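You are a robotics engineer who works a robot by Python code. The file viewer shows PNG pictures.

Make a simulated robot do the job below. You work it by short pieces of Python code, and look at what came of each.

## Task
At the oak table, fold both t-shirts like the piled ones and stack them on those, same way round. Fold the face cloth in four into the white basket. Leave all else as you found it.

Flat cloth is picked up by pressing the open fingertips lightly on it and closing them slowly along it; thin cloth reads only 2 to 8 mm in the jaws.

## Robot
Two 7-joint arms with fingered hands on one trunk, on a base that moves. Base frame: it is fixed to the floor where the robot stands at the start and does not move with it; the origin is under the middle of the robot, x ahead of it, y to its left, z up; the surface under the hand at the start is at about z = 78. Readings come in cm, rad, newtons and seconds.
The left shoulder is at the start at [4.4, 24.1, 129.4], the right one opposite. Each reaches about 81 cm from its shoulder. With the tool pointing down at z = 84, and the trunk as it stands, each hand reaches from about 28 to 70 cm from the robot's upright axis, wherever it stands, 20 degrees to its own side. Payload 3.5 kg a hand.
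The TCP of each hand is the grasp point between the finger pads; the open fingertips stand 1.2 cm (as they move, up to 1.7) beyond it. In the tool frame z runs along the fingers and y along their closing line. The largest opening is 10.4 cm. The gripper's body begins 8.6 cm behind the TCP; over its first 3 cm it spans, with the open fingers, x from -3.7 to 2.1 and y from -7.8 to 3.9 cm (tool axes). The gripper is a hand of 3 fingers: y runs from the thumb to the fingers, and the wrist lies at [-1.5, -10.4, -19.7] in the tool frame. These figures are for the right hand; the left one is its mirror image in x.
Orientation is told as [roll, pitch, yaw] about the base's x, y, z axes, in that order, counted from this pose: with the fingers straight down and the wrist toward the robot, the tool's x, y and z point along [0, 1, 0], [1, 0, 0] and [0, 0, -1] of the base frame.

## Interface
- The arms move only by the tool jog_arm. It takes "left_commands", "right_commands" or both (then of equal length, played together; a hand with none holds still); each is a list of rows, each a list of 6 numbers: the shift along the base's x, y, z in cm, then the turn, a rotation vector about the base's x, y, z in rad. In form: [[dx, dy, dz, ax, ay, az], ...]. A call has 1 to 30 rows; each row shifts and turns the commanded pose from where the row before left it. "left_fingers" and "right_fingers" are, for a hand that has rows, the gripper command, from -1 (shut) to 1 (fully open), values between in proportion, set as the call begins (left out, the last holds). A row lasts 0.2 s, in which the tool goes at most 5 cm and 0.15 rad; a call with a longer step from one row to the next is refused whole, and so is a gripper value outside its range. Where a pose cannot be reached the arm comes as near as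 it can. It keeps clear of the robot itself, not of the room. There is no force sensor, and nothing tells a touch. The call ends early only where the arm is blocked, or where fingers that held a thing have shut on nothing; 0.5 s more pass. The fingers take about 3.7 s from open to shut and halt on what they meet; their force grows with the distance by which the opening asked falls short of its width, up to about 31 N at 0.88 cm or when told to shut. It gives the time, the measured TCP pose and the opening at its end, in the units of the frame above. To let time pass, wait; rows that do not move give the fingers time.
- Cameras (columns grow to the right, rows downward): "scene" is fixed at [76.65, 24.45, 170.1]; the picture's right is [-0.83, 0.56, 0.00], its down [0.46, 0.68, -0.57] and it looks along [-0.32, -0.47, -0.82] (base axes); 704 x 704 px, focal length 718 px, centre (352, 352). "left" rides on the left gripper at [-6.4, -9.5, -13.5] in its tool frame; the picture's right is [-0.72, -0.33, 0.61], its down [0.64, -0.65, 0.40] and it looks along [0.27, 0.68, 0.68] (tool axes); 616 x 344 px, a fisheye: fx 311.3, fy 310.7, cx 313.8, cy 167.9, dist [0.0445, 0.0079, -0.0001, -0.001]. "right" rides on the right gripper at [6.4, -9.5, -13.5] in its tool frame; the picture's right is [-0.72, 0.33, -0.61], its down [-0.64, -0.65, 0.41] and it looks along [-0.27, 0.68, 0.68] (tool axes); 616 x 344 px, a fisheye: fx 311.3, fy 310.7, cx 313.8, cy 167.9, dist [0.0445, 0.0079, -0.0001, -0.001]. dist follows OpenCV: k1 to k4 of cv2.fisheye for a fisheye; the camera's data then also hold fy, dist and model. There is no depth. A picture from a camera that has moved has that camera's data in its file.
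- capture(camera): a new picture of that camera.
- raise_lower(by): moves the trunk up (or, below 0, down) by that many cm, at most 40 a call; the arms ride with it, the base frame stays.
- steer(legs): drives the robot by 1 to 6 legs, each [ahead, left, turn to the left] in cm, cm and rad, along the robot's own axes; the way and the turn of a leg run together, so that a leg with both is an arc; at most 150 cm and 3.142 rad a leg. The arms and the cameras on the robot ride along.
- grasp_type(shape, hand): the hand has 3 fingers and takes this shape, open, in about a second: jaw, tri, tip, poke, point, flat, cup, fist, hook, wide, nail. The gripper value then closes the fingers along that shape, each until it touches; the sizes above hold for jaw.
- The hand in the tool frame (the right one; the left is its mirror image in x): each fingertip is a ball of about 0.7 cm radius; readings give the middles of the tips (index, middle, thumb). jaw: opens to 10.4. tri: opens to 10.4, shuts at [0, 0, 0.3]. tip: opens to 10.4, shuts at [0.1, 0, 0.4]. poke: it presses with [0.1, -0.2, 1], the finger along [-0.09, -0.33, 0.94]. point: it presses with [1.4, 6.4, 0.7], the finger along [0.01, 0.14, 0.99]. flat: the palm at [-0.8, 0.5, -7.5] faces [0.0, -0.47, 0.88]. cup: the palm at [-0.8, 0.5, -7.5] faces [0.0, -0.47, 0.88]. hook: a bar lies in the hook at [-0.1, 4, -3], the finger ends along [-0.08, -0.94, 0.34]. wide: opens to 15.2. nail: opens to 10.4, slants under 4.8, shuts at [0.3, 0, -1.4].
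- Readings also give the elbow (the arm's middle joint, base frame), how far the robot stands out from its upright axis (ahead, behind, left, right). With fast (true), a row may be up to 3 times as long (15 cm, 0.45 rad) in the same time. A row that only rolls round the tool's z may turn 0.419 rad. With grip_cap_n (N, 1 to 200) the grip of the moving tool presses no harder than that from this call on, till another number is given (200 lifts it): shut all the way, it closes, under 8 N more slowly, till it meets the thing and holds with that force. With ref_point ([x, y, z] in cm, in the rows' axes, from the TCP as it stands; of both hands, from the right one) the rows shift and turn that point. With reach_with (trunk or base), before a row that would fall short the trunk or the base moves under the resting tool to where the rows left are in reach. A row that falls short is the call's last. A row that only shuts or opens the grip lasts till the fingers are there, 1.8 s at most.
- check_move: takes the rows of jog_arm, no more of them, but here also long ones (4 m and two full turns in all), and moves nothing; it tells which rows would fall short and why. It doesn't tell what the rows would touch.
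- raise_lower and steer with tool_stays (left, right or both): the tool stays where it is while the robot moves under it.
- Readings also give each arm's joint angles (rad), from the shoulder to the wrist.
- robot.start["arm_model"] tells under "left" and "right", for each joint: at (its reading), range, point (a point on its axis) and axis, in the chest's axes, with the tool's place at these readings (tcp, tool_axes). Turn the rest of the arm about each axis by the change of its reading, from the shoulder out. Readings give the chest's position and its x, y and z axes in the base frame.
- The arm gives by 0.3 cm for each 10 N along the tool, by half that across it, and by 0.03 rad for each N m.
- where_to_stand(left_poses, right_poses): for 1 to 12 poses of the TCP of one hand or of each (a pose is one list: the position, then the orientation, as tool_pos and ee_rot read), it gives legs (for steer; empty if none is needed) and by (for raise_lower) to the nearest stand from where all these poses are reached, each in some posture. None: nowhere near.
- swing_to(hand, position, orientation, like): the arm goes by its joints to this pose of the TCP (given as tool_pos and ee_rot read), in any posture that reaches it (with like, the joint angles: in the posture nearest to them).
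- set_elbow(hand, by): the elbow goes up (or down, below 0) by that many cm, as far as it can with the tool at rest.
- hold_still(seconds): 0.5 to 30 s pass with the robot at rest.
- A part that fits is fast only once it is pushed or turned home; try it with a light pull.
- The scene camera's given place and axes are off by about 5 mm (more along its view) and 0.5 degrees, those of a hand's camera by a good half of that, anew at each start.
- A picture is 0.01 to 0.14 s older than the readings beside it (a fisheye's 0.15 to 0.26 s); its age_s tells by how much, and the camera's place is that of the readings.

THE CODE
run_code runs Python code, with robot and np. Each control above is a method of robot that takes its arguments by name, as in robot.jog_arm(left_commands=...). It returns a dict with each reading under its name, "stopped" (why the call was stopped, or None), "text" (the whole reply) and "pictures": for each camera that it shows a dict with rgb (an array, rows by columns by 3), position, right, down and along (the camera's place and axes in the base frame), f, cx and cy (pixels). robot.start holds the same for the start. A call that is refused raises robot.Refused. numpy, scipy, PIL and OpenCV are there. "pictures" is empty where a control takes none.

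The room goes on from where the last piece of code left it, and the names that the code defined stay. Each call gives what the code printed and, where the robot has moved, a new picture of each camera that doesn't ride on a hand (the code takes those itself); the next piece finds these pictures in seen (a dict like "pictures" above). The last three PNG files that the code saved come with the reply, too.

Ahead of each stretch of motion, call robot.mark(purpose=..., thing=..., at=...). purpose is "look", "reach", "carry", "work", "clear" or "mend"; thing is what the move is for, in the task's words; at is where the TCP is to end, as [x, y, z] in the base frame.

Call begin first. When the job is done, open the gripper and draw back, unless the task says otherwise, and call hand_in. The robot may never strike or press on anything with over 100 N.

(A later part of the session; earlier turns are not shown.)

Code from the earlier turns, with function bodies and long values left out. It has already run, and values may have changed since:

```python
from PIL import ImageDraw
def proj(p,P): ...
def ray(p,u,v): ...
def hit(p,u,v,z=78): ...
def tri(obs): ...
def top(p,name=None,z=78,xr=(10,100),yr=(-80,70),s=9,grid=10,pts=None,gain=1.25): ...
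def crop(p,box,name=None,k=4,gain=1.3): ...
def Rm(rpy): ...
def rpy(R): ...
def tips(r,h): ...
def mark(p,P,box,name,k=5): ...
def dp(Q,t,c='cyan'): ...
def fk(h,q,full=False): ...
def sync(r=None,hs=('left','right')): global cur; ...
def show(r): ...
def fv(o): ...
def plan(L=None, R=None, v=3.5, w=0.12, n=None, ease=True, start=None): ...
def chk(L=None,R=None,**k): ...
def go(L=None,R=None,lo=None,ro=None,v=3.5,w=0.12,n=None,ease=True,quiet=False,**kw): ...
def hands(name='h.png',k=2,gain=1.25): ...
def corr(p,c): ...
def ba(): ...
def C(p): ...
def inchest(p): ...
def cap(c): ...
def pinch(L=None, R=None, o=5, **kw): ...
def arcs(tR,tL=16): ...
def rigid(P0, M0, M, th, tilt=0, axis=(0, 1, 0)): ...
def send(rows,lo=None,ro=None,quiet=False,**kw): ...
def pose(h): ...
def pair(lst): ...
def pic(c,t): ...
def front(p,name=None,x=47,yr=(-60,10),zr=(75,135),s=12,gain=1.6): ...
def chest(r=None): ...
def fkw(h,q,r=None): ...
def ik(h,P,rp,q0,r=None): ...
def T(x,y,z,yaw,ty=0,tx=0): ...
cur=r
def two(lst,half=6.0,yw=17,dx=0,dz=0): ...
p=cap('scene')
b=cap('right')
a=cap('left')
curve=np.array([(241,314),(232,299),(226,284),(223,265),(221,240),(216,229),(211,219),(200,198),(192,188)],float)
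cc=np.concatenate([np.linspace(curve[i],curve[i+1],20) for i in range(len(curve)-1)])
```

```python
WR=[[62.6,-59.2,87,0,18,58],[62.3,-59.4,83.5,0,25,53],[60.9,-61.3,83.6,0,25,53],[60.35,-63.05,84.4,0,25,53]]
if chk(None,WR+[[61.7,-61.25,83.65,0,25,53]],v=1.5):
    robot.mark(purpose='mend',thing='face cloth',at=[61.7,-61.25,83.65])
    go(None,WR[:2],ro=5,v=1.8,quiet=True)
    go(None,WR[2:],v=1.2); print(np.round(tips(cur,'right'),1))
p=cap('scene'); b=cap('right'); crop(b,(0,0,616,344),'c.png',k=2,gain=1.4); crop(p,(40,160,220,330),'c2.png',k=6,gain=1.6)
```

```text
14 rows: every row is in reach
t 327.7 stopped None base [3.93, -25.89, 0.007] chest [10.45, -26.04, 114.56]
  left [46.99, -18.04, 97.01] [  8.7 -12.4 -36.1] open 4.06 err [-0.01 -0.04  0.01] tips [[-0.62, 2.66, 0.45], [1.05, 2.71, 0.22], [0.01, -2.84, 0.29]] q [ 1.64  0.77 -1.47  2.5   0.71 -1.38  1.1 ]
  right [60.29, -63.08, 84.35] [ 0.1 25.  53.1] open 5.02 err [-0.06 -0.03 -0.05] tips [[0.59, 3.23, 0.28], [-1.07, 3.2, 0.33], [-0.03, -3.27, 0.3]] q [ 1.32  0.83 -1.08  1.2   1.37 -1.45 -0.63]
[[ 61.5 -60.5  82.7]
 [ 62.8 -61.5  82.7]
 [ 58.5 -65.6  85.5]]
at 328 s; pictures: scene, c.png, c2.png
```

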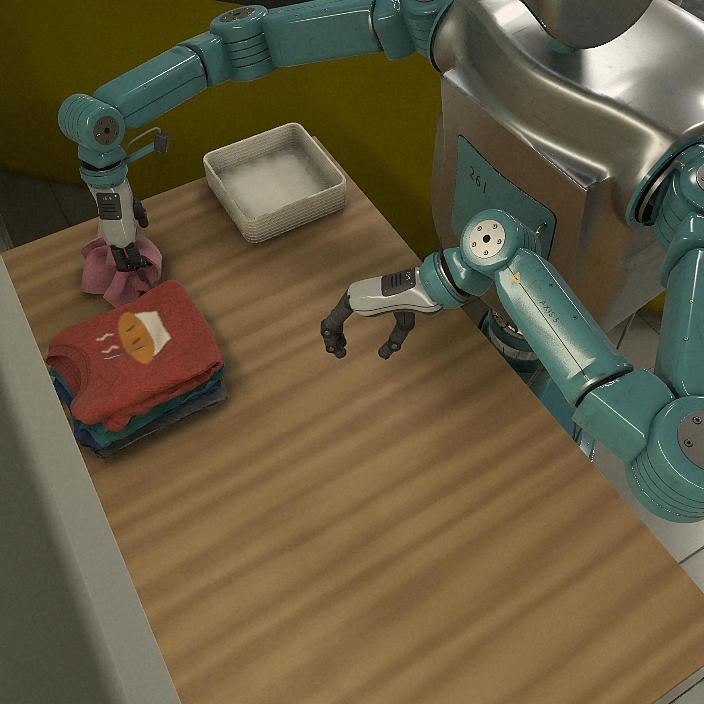

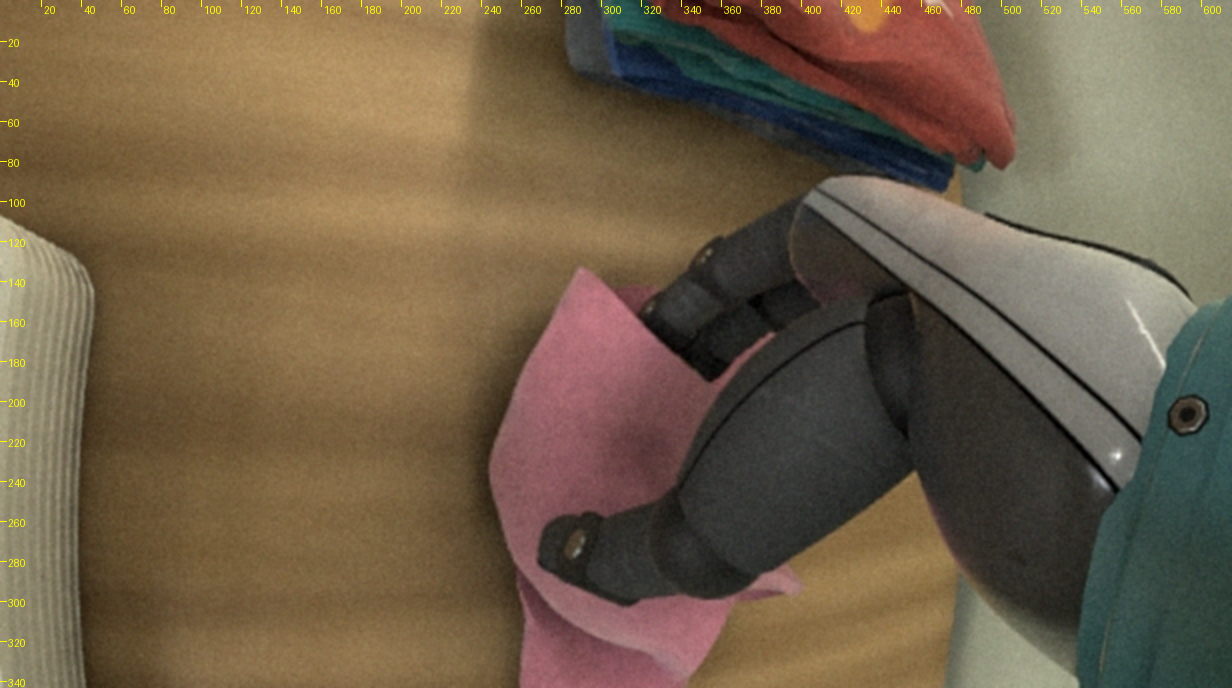

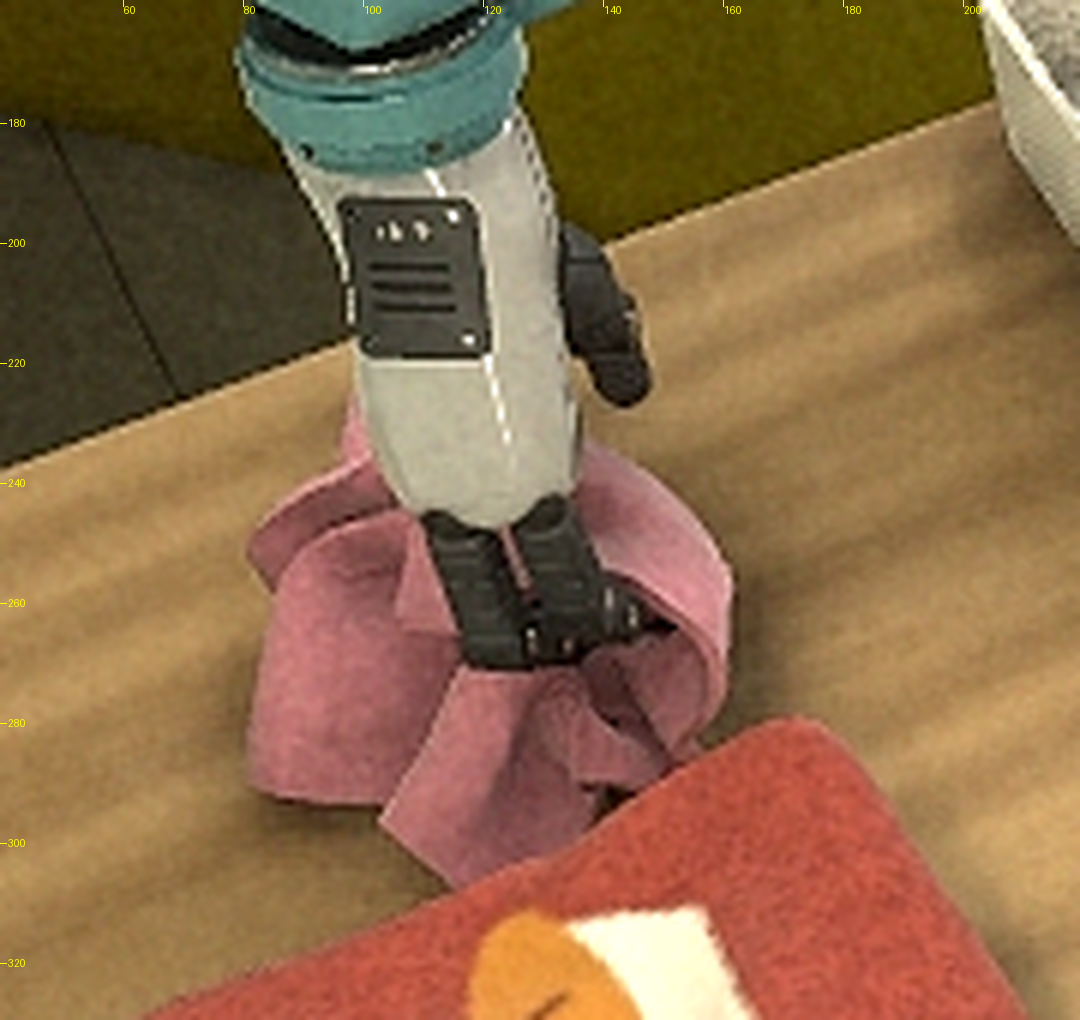

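```python
pinch(None,[2.0,0.7,-0.5],o=5)
b=cap('right'); crop(b,(0,0,616,344),'c0.png',k=2,gain=1.4)
robot.mark(purpose='carry',thing='face cloth',at=[50,-36,120])
go(None,[[61.5,-62,91,0,12,45]],v=2.2,quiet=True)
p=cap('scene'); b=cap('right'); crop(b,(0,0,616,344),'c.png',k=2,gain=1.4); crop(p,(40,160,220,330),'c2.png',k=6,gain=1.6)
```

```text
t 330.2 stopped None base [3.93, -25.89, 0.007] chest [10.41, -26.04, 114.68]
  left [46.99, -18.05, 97.02] [  8.7 -12.4 -36.1] open 4.06 err [-0.01 -0.05  0.02] tips [[-0.62, 2.66, 0.45], [1.05, 2.71, 0.22], [0.01, -2.84, 0.29]] q [ 1.64  0.77 -1.47  2.5   0.7  -1.37  1.1 ]
  right [62.28, -62.37, 83.84] [ 0.1 25.  53.1] open 0.0 err [-0.07 -0.02 -0.06] tips [[0.63, 0.17, 0.4], [-1.16, 0.16, 0.53], [-0.08, -1.22, 0.37]] q [ 1.37  0.75 -1.12  1.06  1.37 -1.43 -0.68]
at 332 s; pictures: scene, c0.png, c.png, c2.png
```

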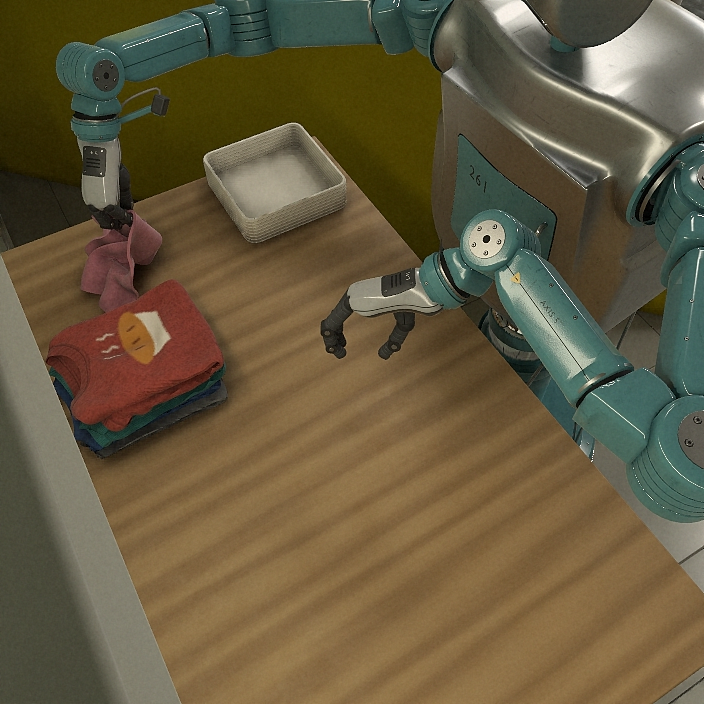

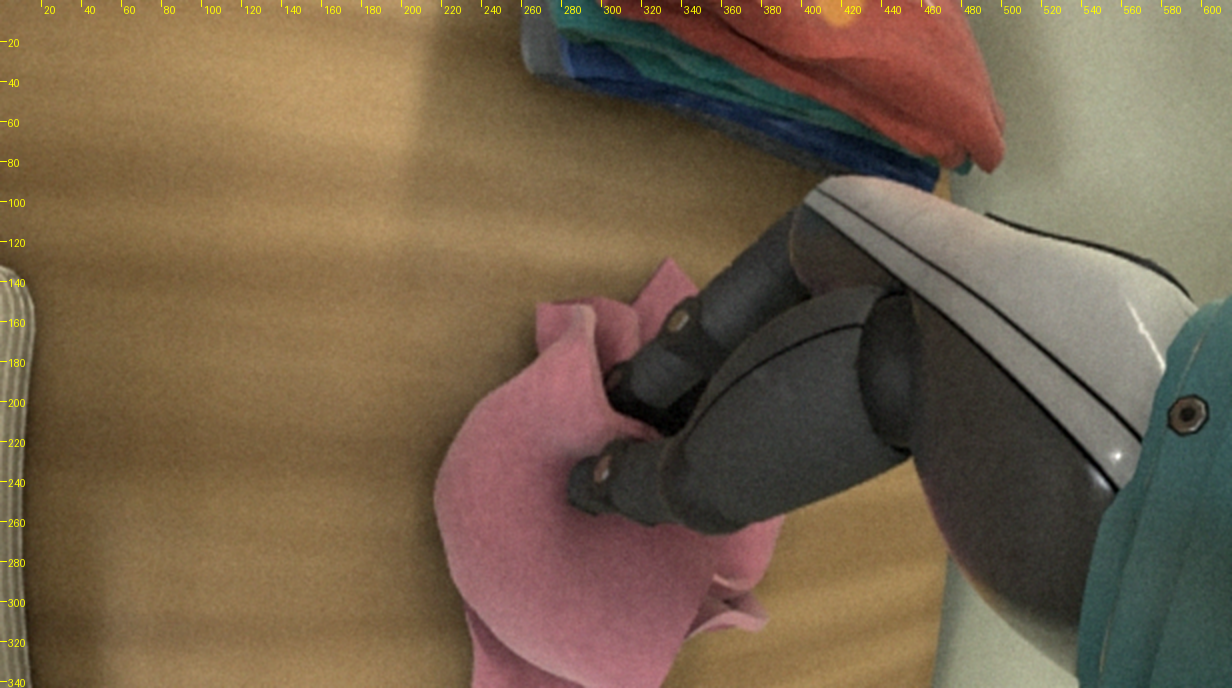

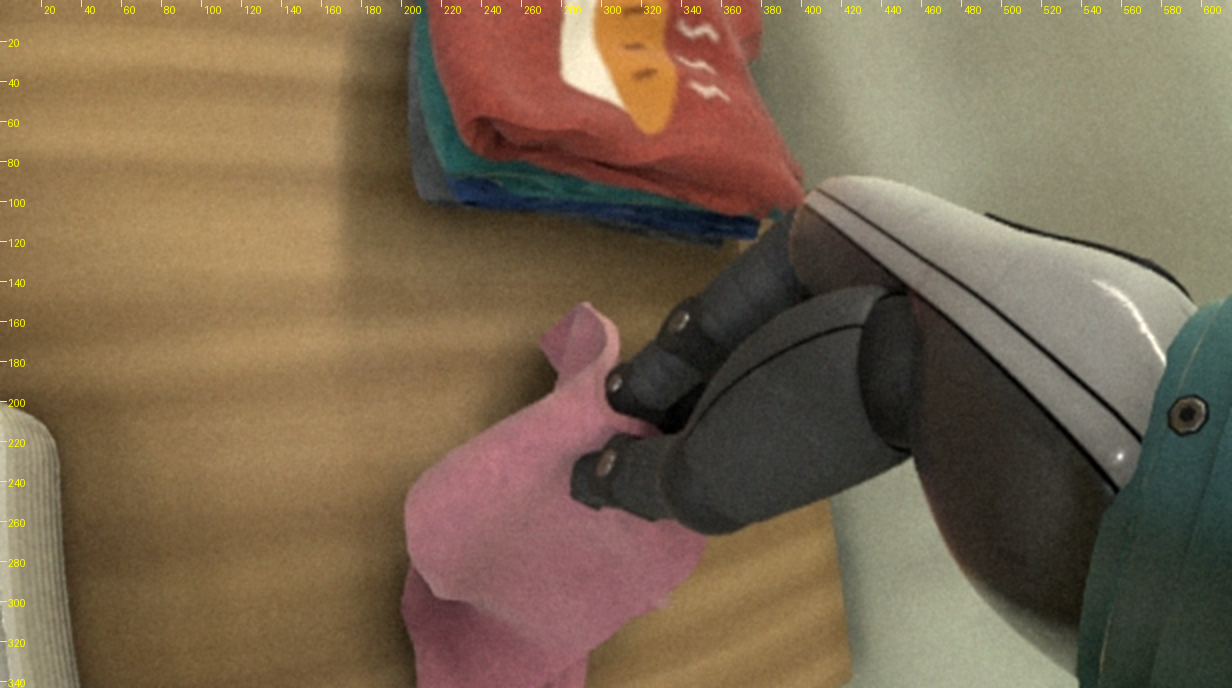

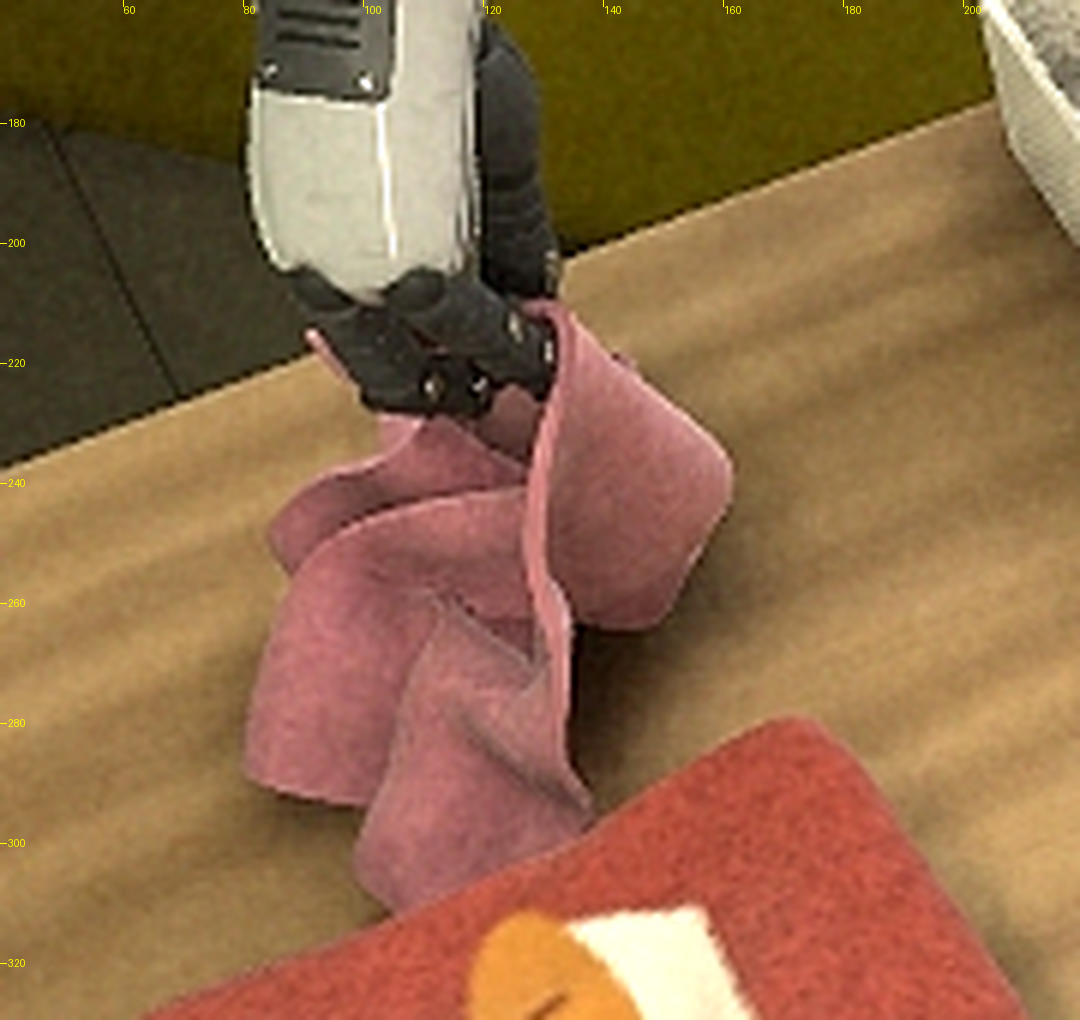

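```python
WR=[[58,-62,105,0,-5,38],[53,-58,118,0,-20,28],[51,-38,120,0,-28,20]]
if chk(None,WR,v=3): go(None,WR,v=3); print(cur['right_elbow'])
robot.hold_still(seconds=0.5) if False else None
p=cap('scene'); a,b=hands('h.png',2,1.3); crop(p,(100,60,400,400),'c2.png',k=4,gain=1.5)
```

```text
18 rows: every row is in reach
t 336.0 stopped None base [3.93, -25.89, 0.007] chest [10.46, -26.03, 114.56]
  left [47.01, -18.03, 97.0] [  8.7 -12.4 -36.1] open 4.06 err [ 0.01 -0.03  0.  ] tips [[-0.62, 2.66, 0.45], [1.05, 2.71, 0.22], [0.01, -2.84, 0.29]] q [ 1.64  0.77 -1.47  2.5   0.71 -1.38  1.1 ]
  right [50.92, -37.91, 119.98] [ -0.1 -27.9  20.2] open 0.0 err [-0.08  0.09 -0.02] tips [[0.62, 0.08, 0.43], [-1.02, 0.01, 0.36], [-0.05, -1.1, 0.39]] q [ 1.84  0.78 -0.86  2.31  1.1  -1.62  1.04]
[35.5, -69.5, 118.0]
at 336 s; pictures: scene, h.png, c2.png
```

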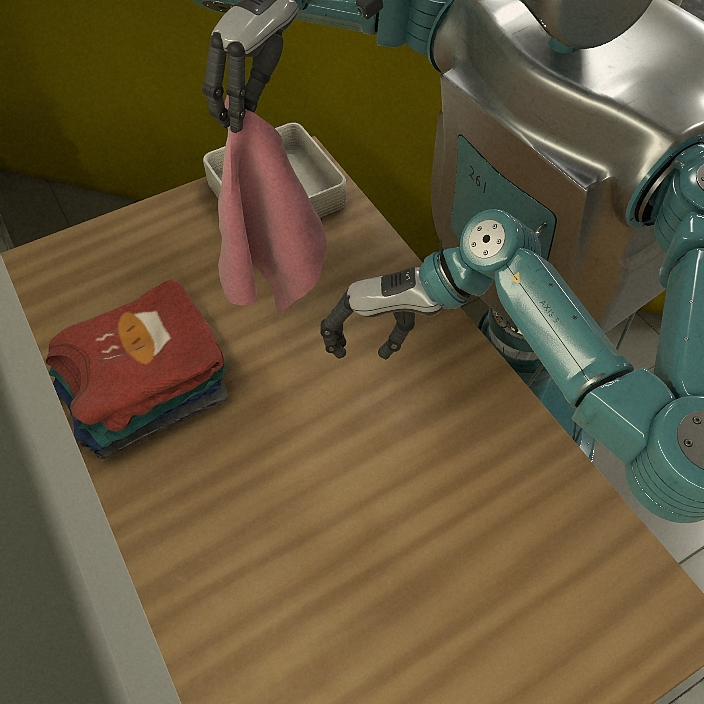

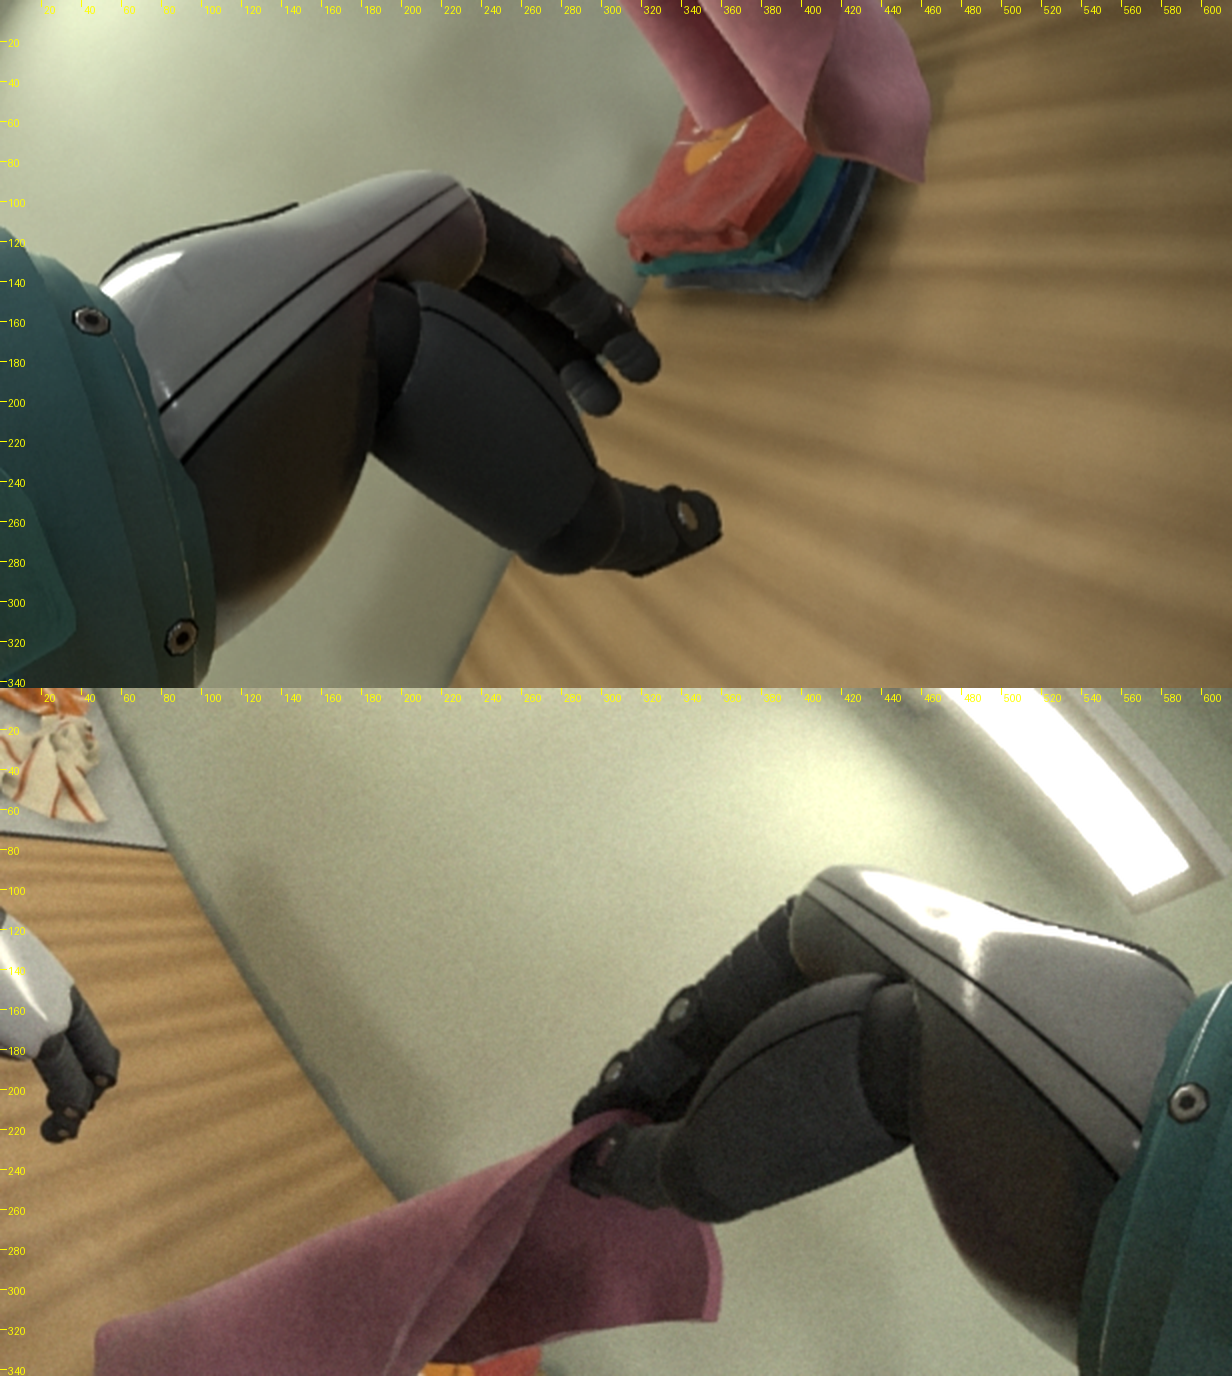

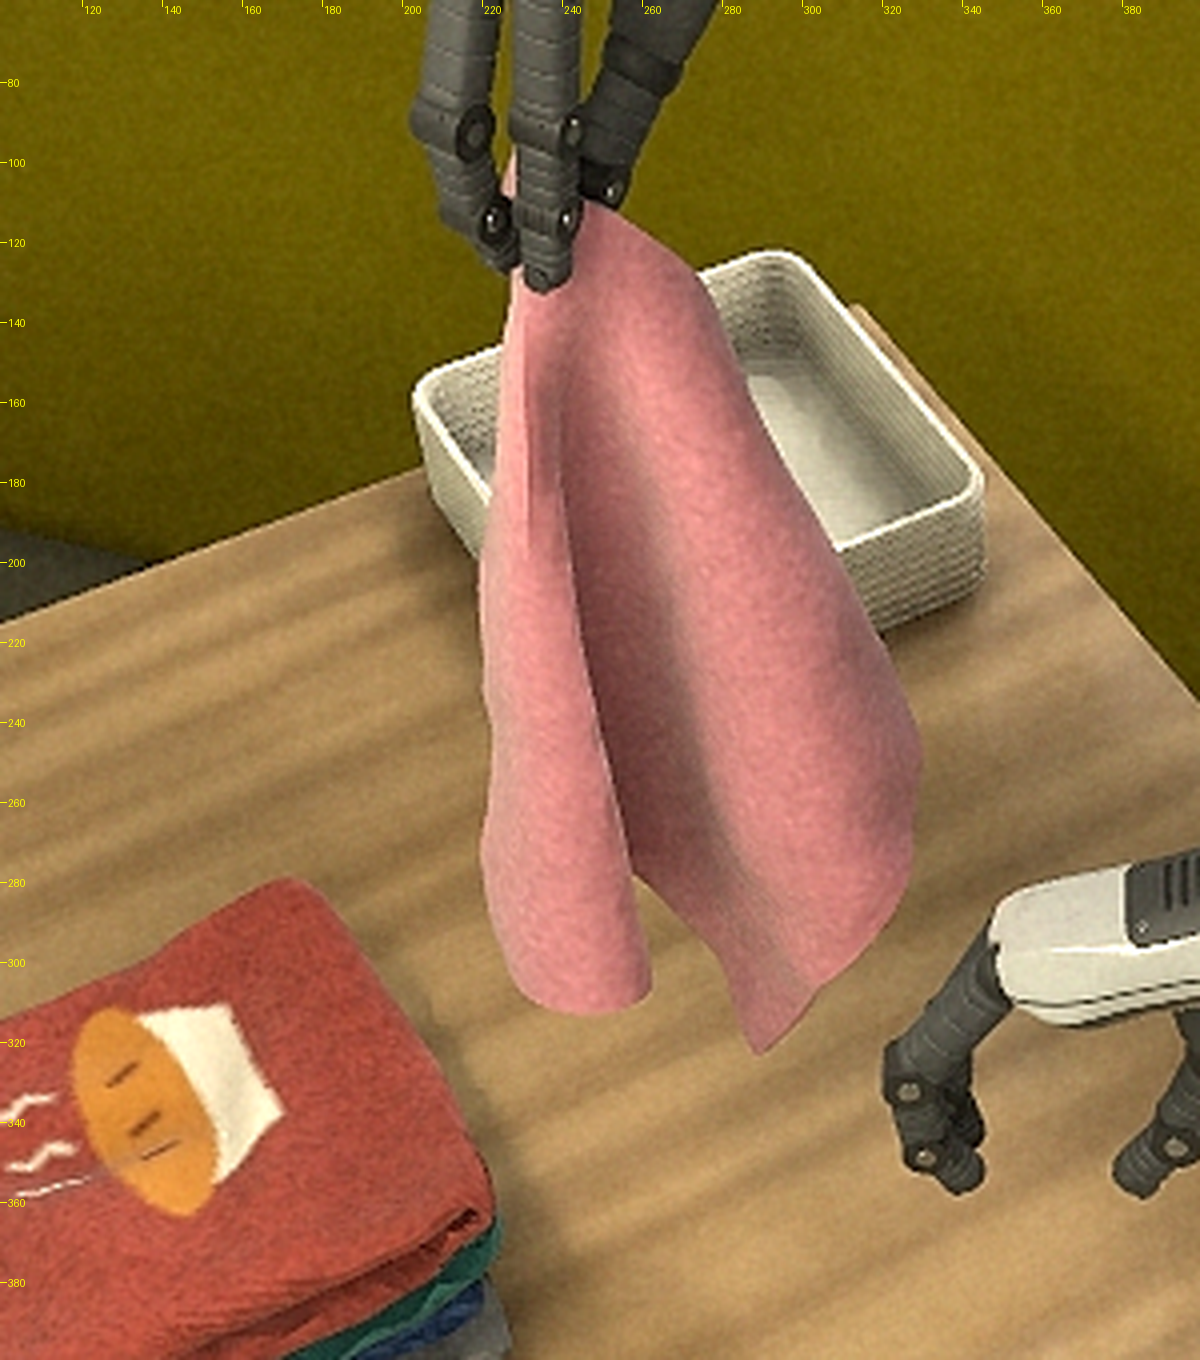

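```python
import time; time.sleep(2.5)
p1=cap('scene'); time.sleep(1.0); p=cap('scene'); a=cap('left'); b=cap('right')
print(p1['r']['time_s'],p['r']['time_s'],np.abs(p1['rgb'].astype(int)-p['rgb']).max(2)[100:340,200:340].__gt__(40).sum())
crop(p,(180,80,360,340),'c2.png',k=5,gain=1.5); crop(a,(280,0,500,120),'c.png',k=6,gain=1.4); crop(b,(0,170,400,344),'c3.png',k=3,gain=1.6)
```

```text
336.0 336.0 499
at 340 s; pictures: c2.png, c.png, c3.png
```

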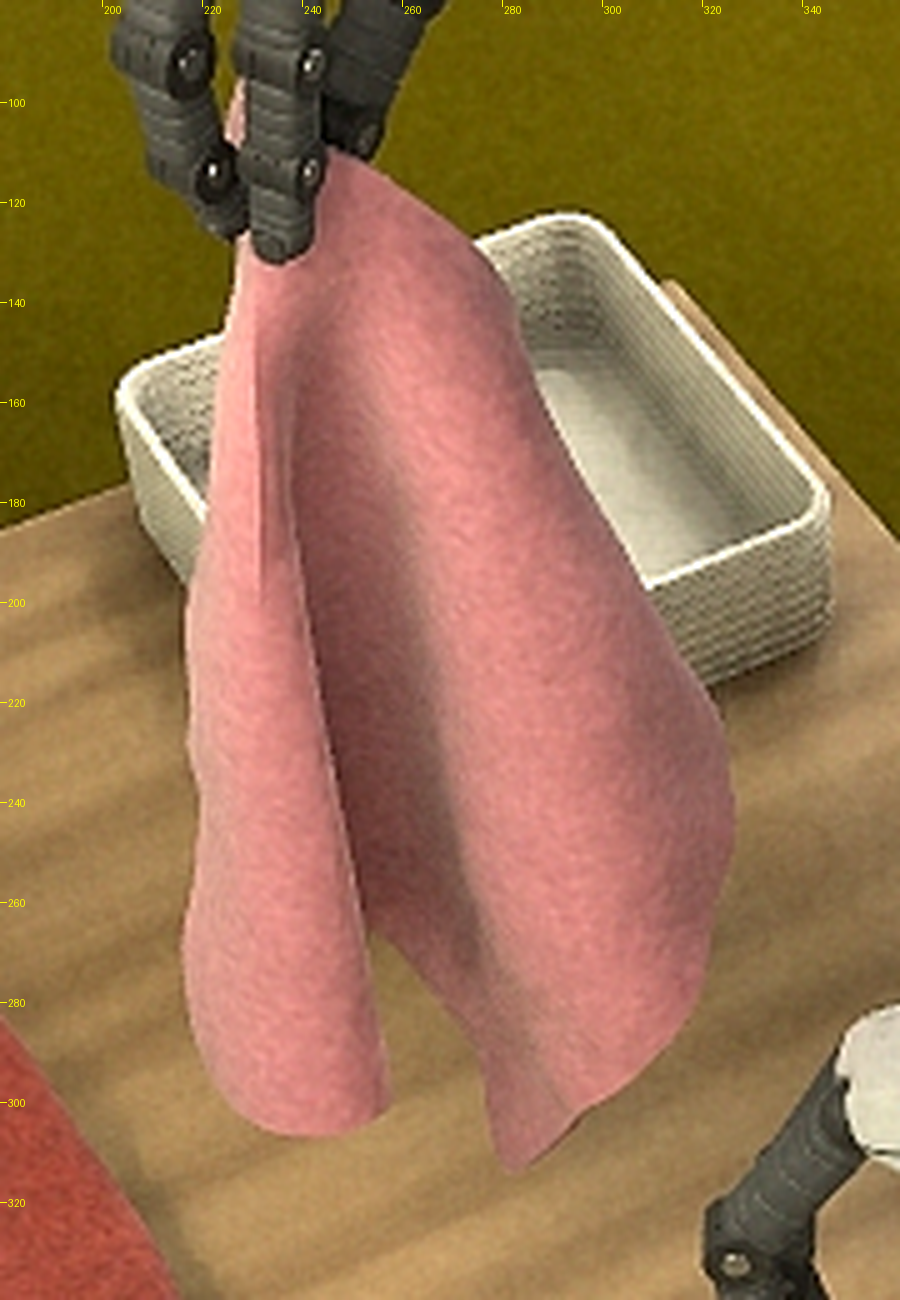

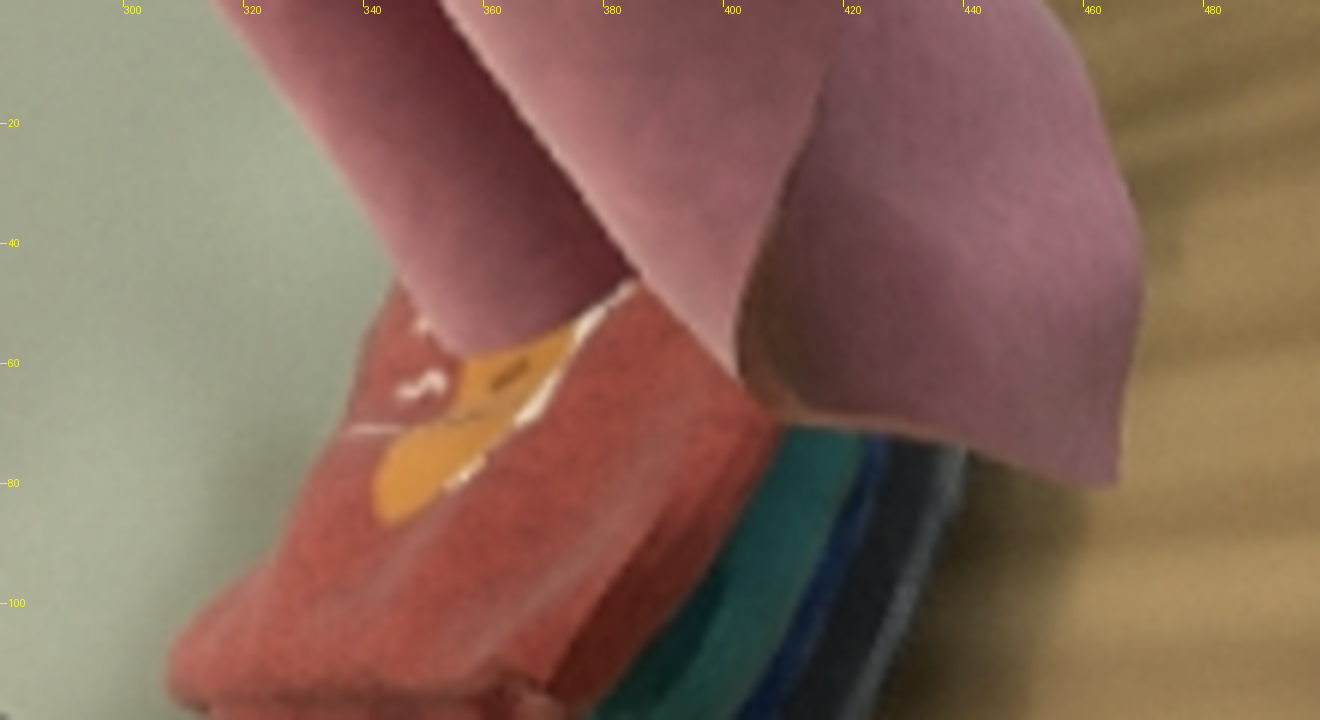

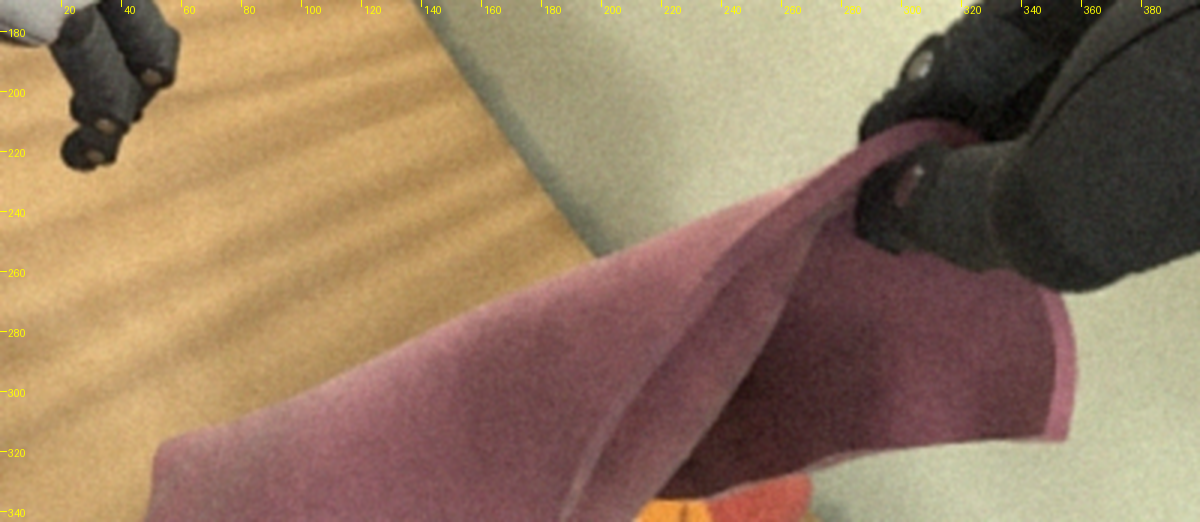

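```python
print('lowest',tri([(C(p),282,313),(C(a),466,80)]))
print('far lobe',tri([(C(p),240,306),(C(a),357,59)]))
print('near lobe',tri([(C(p),326,245),(C(a),352,0)]))
for yw in (-35,-50):
  WR=[[57,-34,121,0,-24,(20+yw)/2],[62,-31,121,0,-20,yw]]
  WL=[T(47,-19,99,-62,-45),T(47,-21,102,-90,-75)]
  chk(WL+[T(57,-31,101,-90,-75)],WR+[WR[-1]],w=0.1)
print(robot.start['arm_model']['left'])
```

```text
lowest (array([ 49.42152944, -35.92330994,  86.54209937]), [array([-0.2, -0.7]), array([0. , 1.1])])
far lobe (array([ 56.22014747, -33.95323596,  94.80521236]), [array([0.1, 0.2]), array([-0. , -0.3])])
near lobe (array([ 44.97346954, -29.67006777, 102.72301509]), [array([0.5, 5.4]), array([ -1. , -12.4])])
20 rows: left hand would fall short: row 3, 4, 5, 6, 7, 8, 9, 10, 11, 12, 13 (row 3: joint 4 at its end (1 is at the shoulder); short by 0.2 cm and 0.07 rad; another posture of the arm reaches the last pose; with reach_with the robot looks for a place from which the rows are in reach)
20 rows: left hand would fall short: row 3, 4, 5, 6, 7, 8, 9, 10, 11, 12, 13 (row 3: joint 4 at its end (1 is at the shoulder); short by 0.2 cm and 0.07 rad; another posture of the arm reaches the last pose; with reach_with the robot looks for a place from which the rows are in reach)
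{'at': [1.61478, 0.06754, -1.43658, 1.68442, 0.91141, -1.70379, 1.52472], 'range': [[-1.15192, 2.96706], [-0.40143, 2.56563], [-2.56563, 2.56563], [0.03491, 2.51327], [-2.86234, 2.86234], [-2.00713, 2.00713], [-3.00197, 3.00197]], 'point': [[2.0, 17.35, 0.0], [2.0, 24.05, 0.0], [11.02, 24.66, 0.4], [32.24, 23.25, 1.72], [34.64, 14.3, 3.05], [33.64, -4.45, 5.53], [37.24, -4.45, 1.36]], 'axis': [[0.0, -1.0, 0.0], [-0.044, 0.0, 0.999], [-0.9968, -0.0675, -0.0439], [0.0526, -0.1335, -0.9897], [0.0524, 0.99, -0.1307], [-0.756, -0.0462, -0.653], [-0.6537, 0.0006, 0.7568]], 'slides': [False, False, False, False, False, False, False], 'tcp': [45.38, -5.97, -13.46], 'tool_axes': [[0.0003, 1.0, -0.0006], [0.9978, -0.0002, 0.0666], [0.0666, -0.0006, -0.9978]]}
at 343 s; pictures: scene
```

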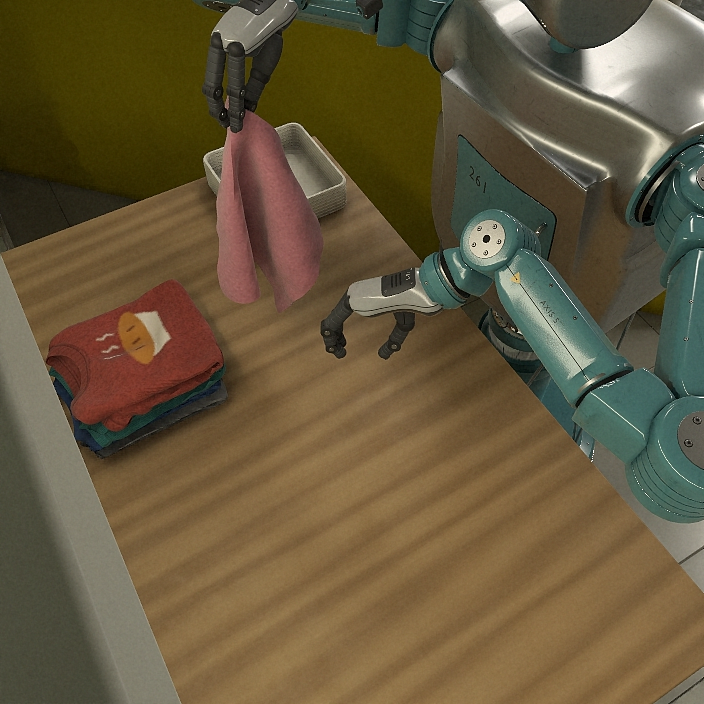

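```python
p=cap('scene'); a=cap('left'); b=cap('right')
crop(p,(180,80,360,340),'c2.png',k=5,gain=1.5); I=crop(a,(280,0,500,120),None,k=6,gain=1.4); J=crop(b,(0,170,400,344),None,k=3,gain=1.8)
pts=[(290,300),(300,293),(312,281),(318,265),(322,245),(318,220),(305,195),(290,165),(280,135),(262,118)]
for im,cam,box,k in((I,a,(280,0),6),(J,b,(0,170),3)):
    D=ImageDraw.Draw(im)
    for i,uv in enumerate(pts):
        zs=np.arange(84,122,1.); P=np.array([hit(C(p),*uv,z) for z in zs]); q=(proj(C(cam),P)-box+.5)*k
        D.line([tuple(x) for x in q],fill=(0,255,255),width=1)
        for z,x in zip(zs,q):
            if z%4==0: D.text(tuple(x),'%d:%d'%(i,z),fill='yellow')
I.save('c.png'); J.save('c3.png'); print(np.round(a['position'],1),np.round(b['position'],1))
```

```text
[ 32.4 -17.8 107. ] [ 34.9 -36.9 127.4]
at 343 s; pictures: c2.png, c.png, c3.png
```

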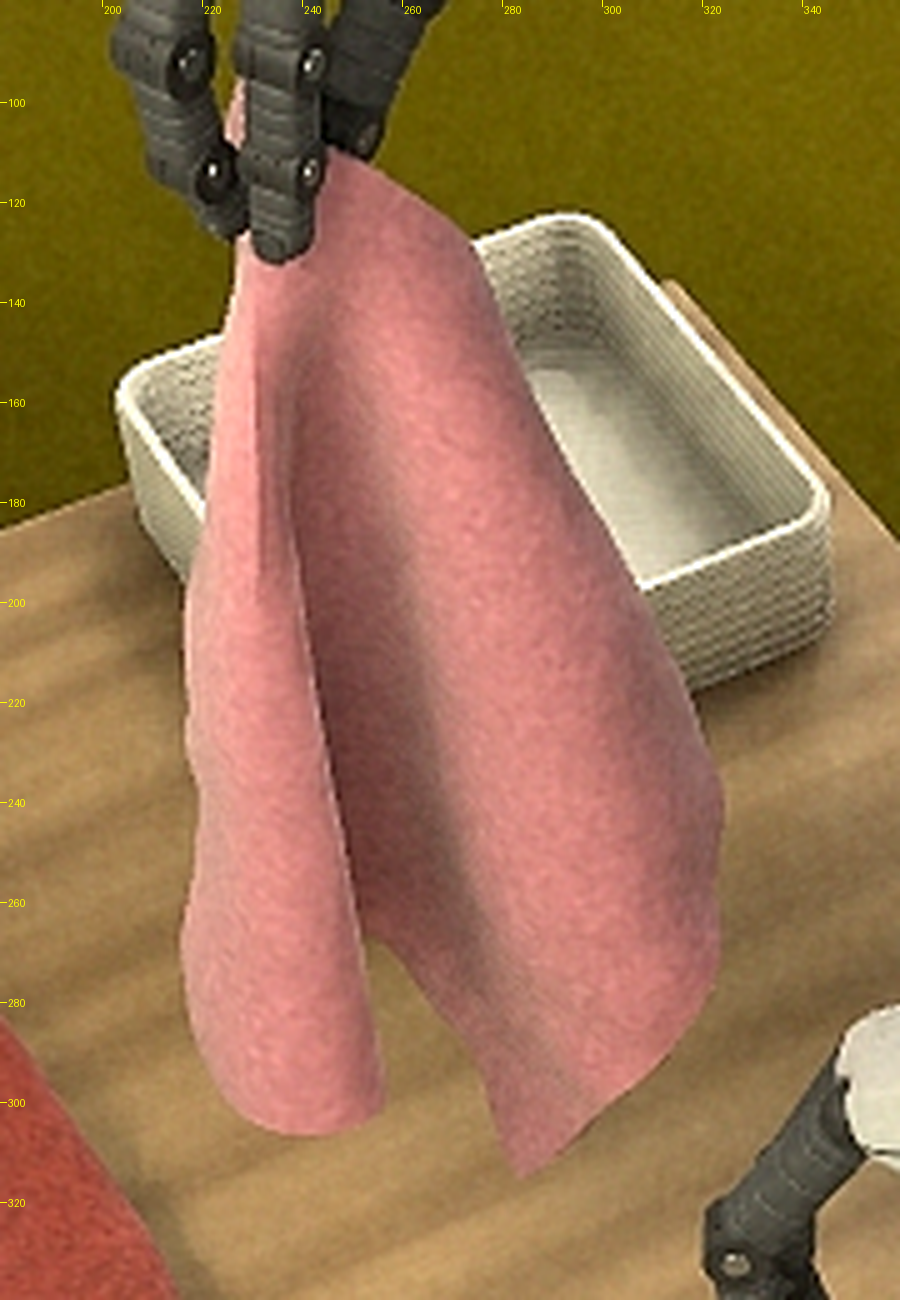

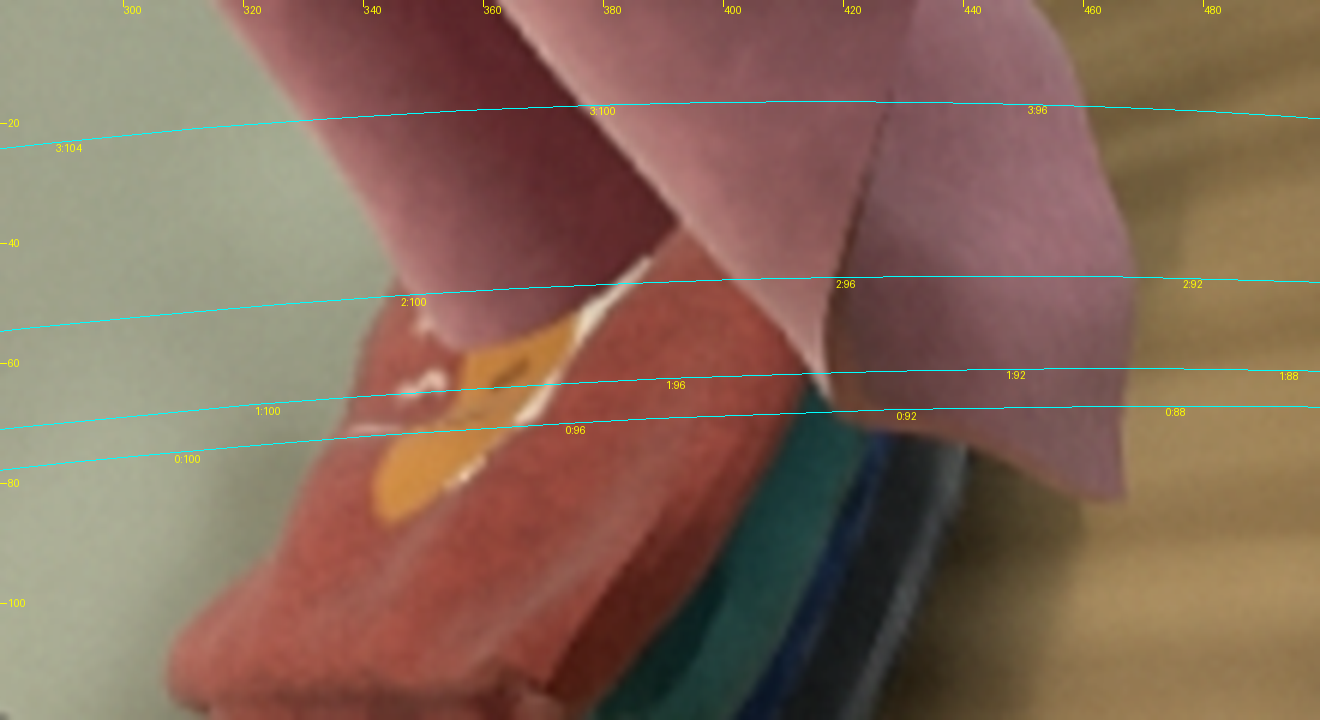

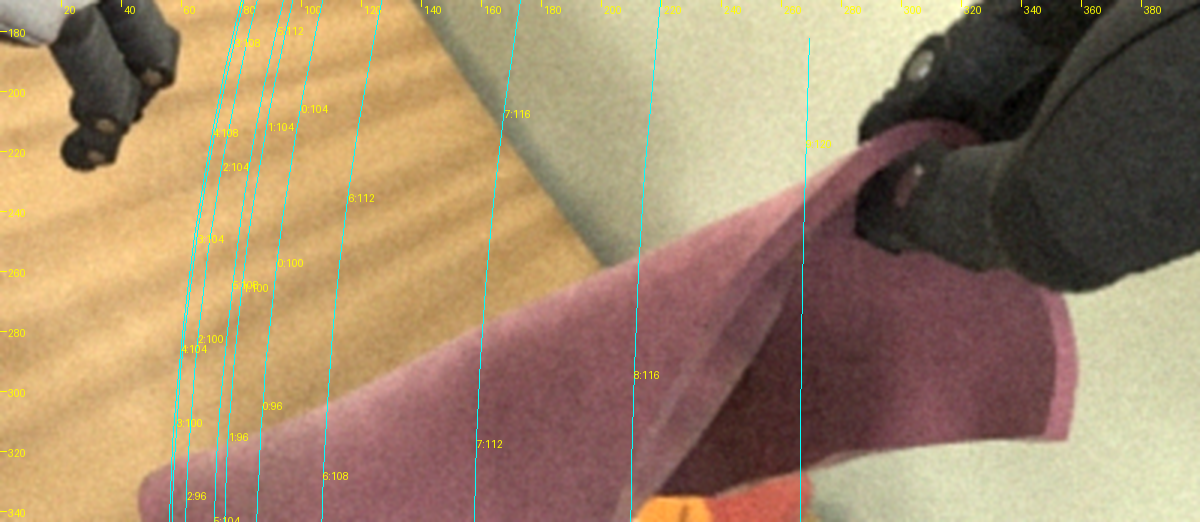

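```python
for yw,pos in ((-55,[61,-35,124]),(-65,[59,-38,124])):
  WR=[[55,-37,123,0,-22,(20+yw)/2],pos+[0,-12,yw]]
  WL=[T(50,-19,98,-55,-28),T(52,-21,101,-72,-48)]
  print(yw); chk(WL+[T(50,-30,104,-85,-68),T(56,-35,105,-85,-70)],WR+[WR[-1]]*2,w=0.1)
```

```text
-55
22 rows: every row is in reach
-65
24 rows: every row is in reach
at 343 s; pictures: scene
```

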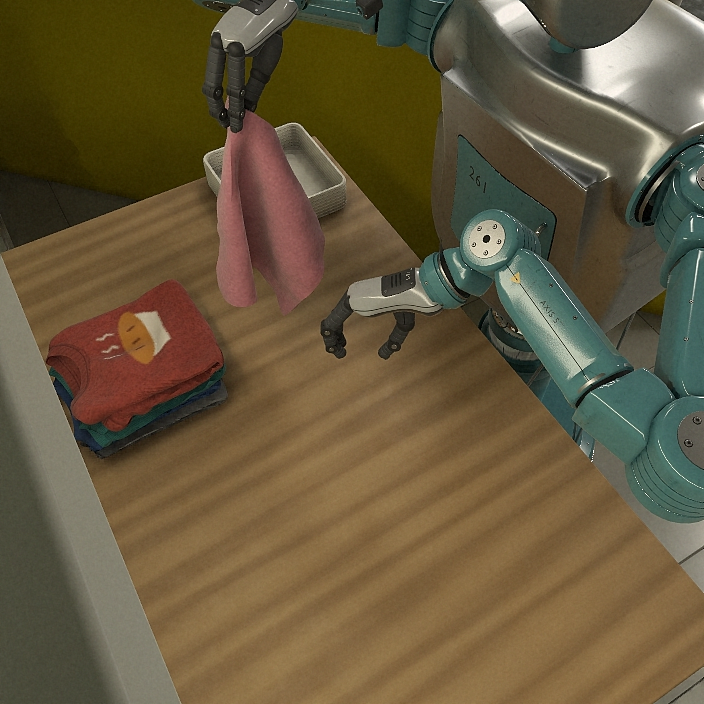

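```python
WR=[[54,-38,123,0,-22,-20],[59,-38,124,0,-14,-65]]
WL=[T(50,-19,99,-58,-32),T(51,-22,102.5,-78,-55)]
robot.mark(purpose='reach',thing='face cloth',at=[55,-37,105])
go(WL,WR,w=0.09,lo=5); print(cur['left_elbow'],cur['right_elbow'])
time.sleep(2)
p=cap('scene'); a,b=hands('h.png',2,1.4); crop(p,(60,40,360,360),'c2.png',k=4,gain=1.5)
```

```text
t 347.7 stopped None base [3.92, -25.89, 0.007] chest [10.38, -26.05, 114.71]
  left [50.98, -22.04, 102.48] [ 54.2  -9.6 -83.2] open 4.93 err [-0.02 -0.04 -0.02] tips [[-0.56, 3.15, 0.4], [1.12, 3.26, 0.52], [-0.02, -3.33, 0.28]] q [ 1.77  0.74 -1.64  2.48  0.36 -1.07  0.39]
  right [58.89, -37.99, 123.99] [  0.  -14.  -64.7] open 0.0 err [-0.11  0.01 -0.01] tips [[0.62, 0.08, 0.43], [-1.02, 0.01, 0.36], [-0.02, -0.99, 0.51]] q [ 2.59 -0.04 -2.02  1.06  1.65 -2.01  1.83]
[36.3, 16.4, 114.7] [33.6, -46.3, 135.8]
at 350 s; pictures: scene, h.png, c2.png
```

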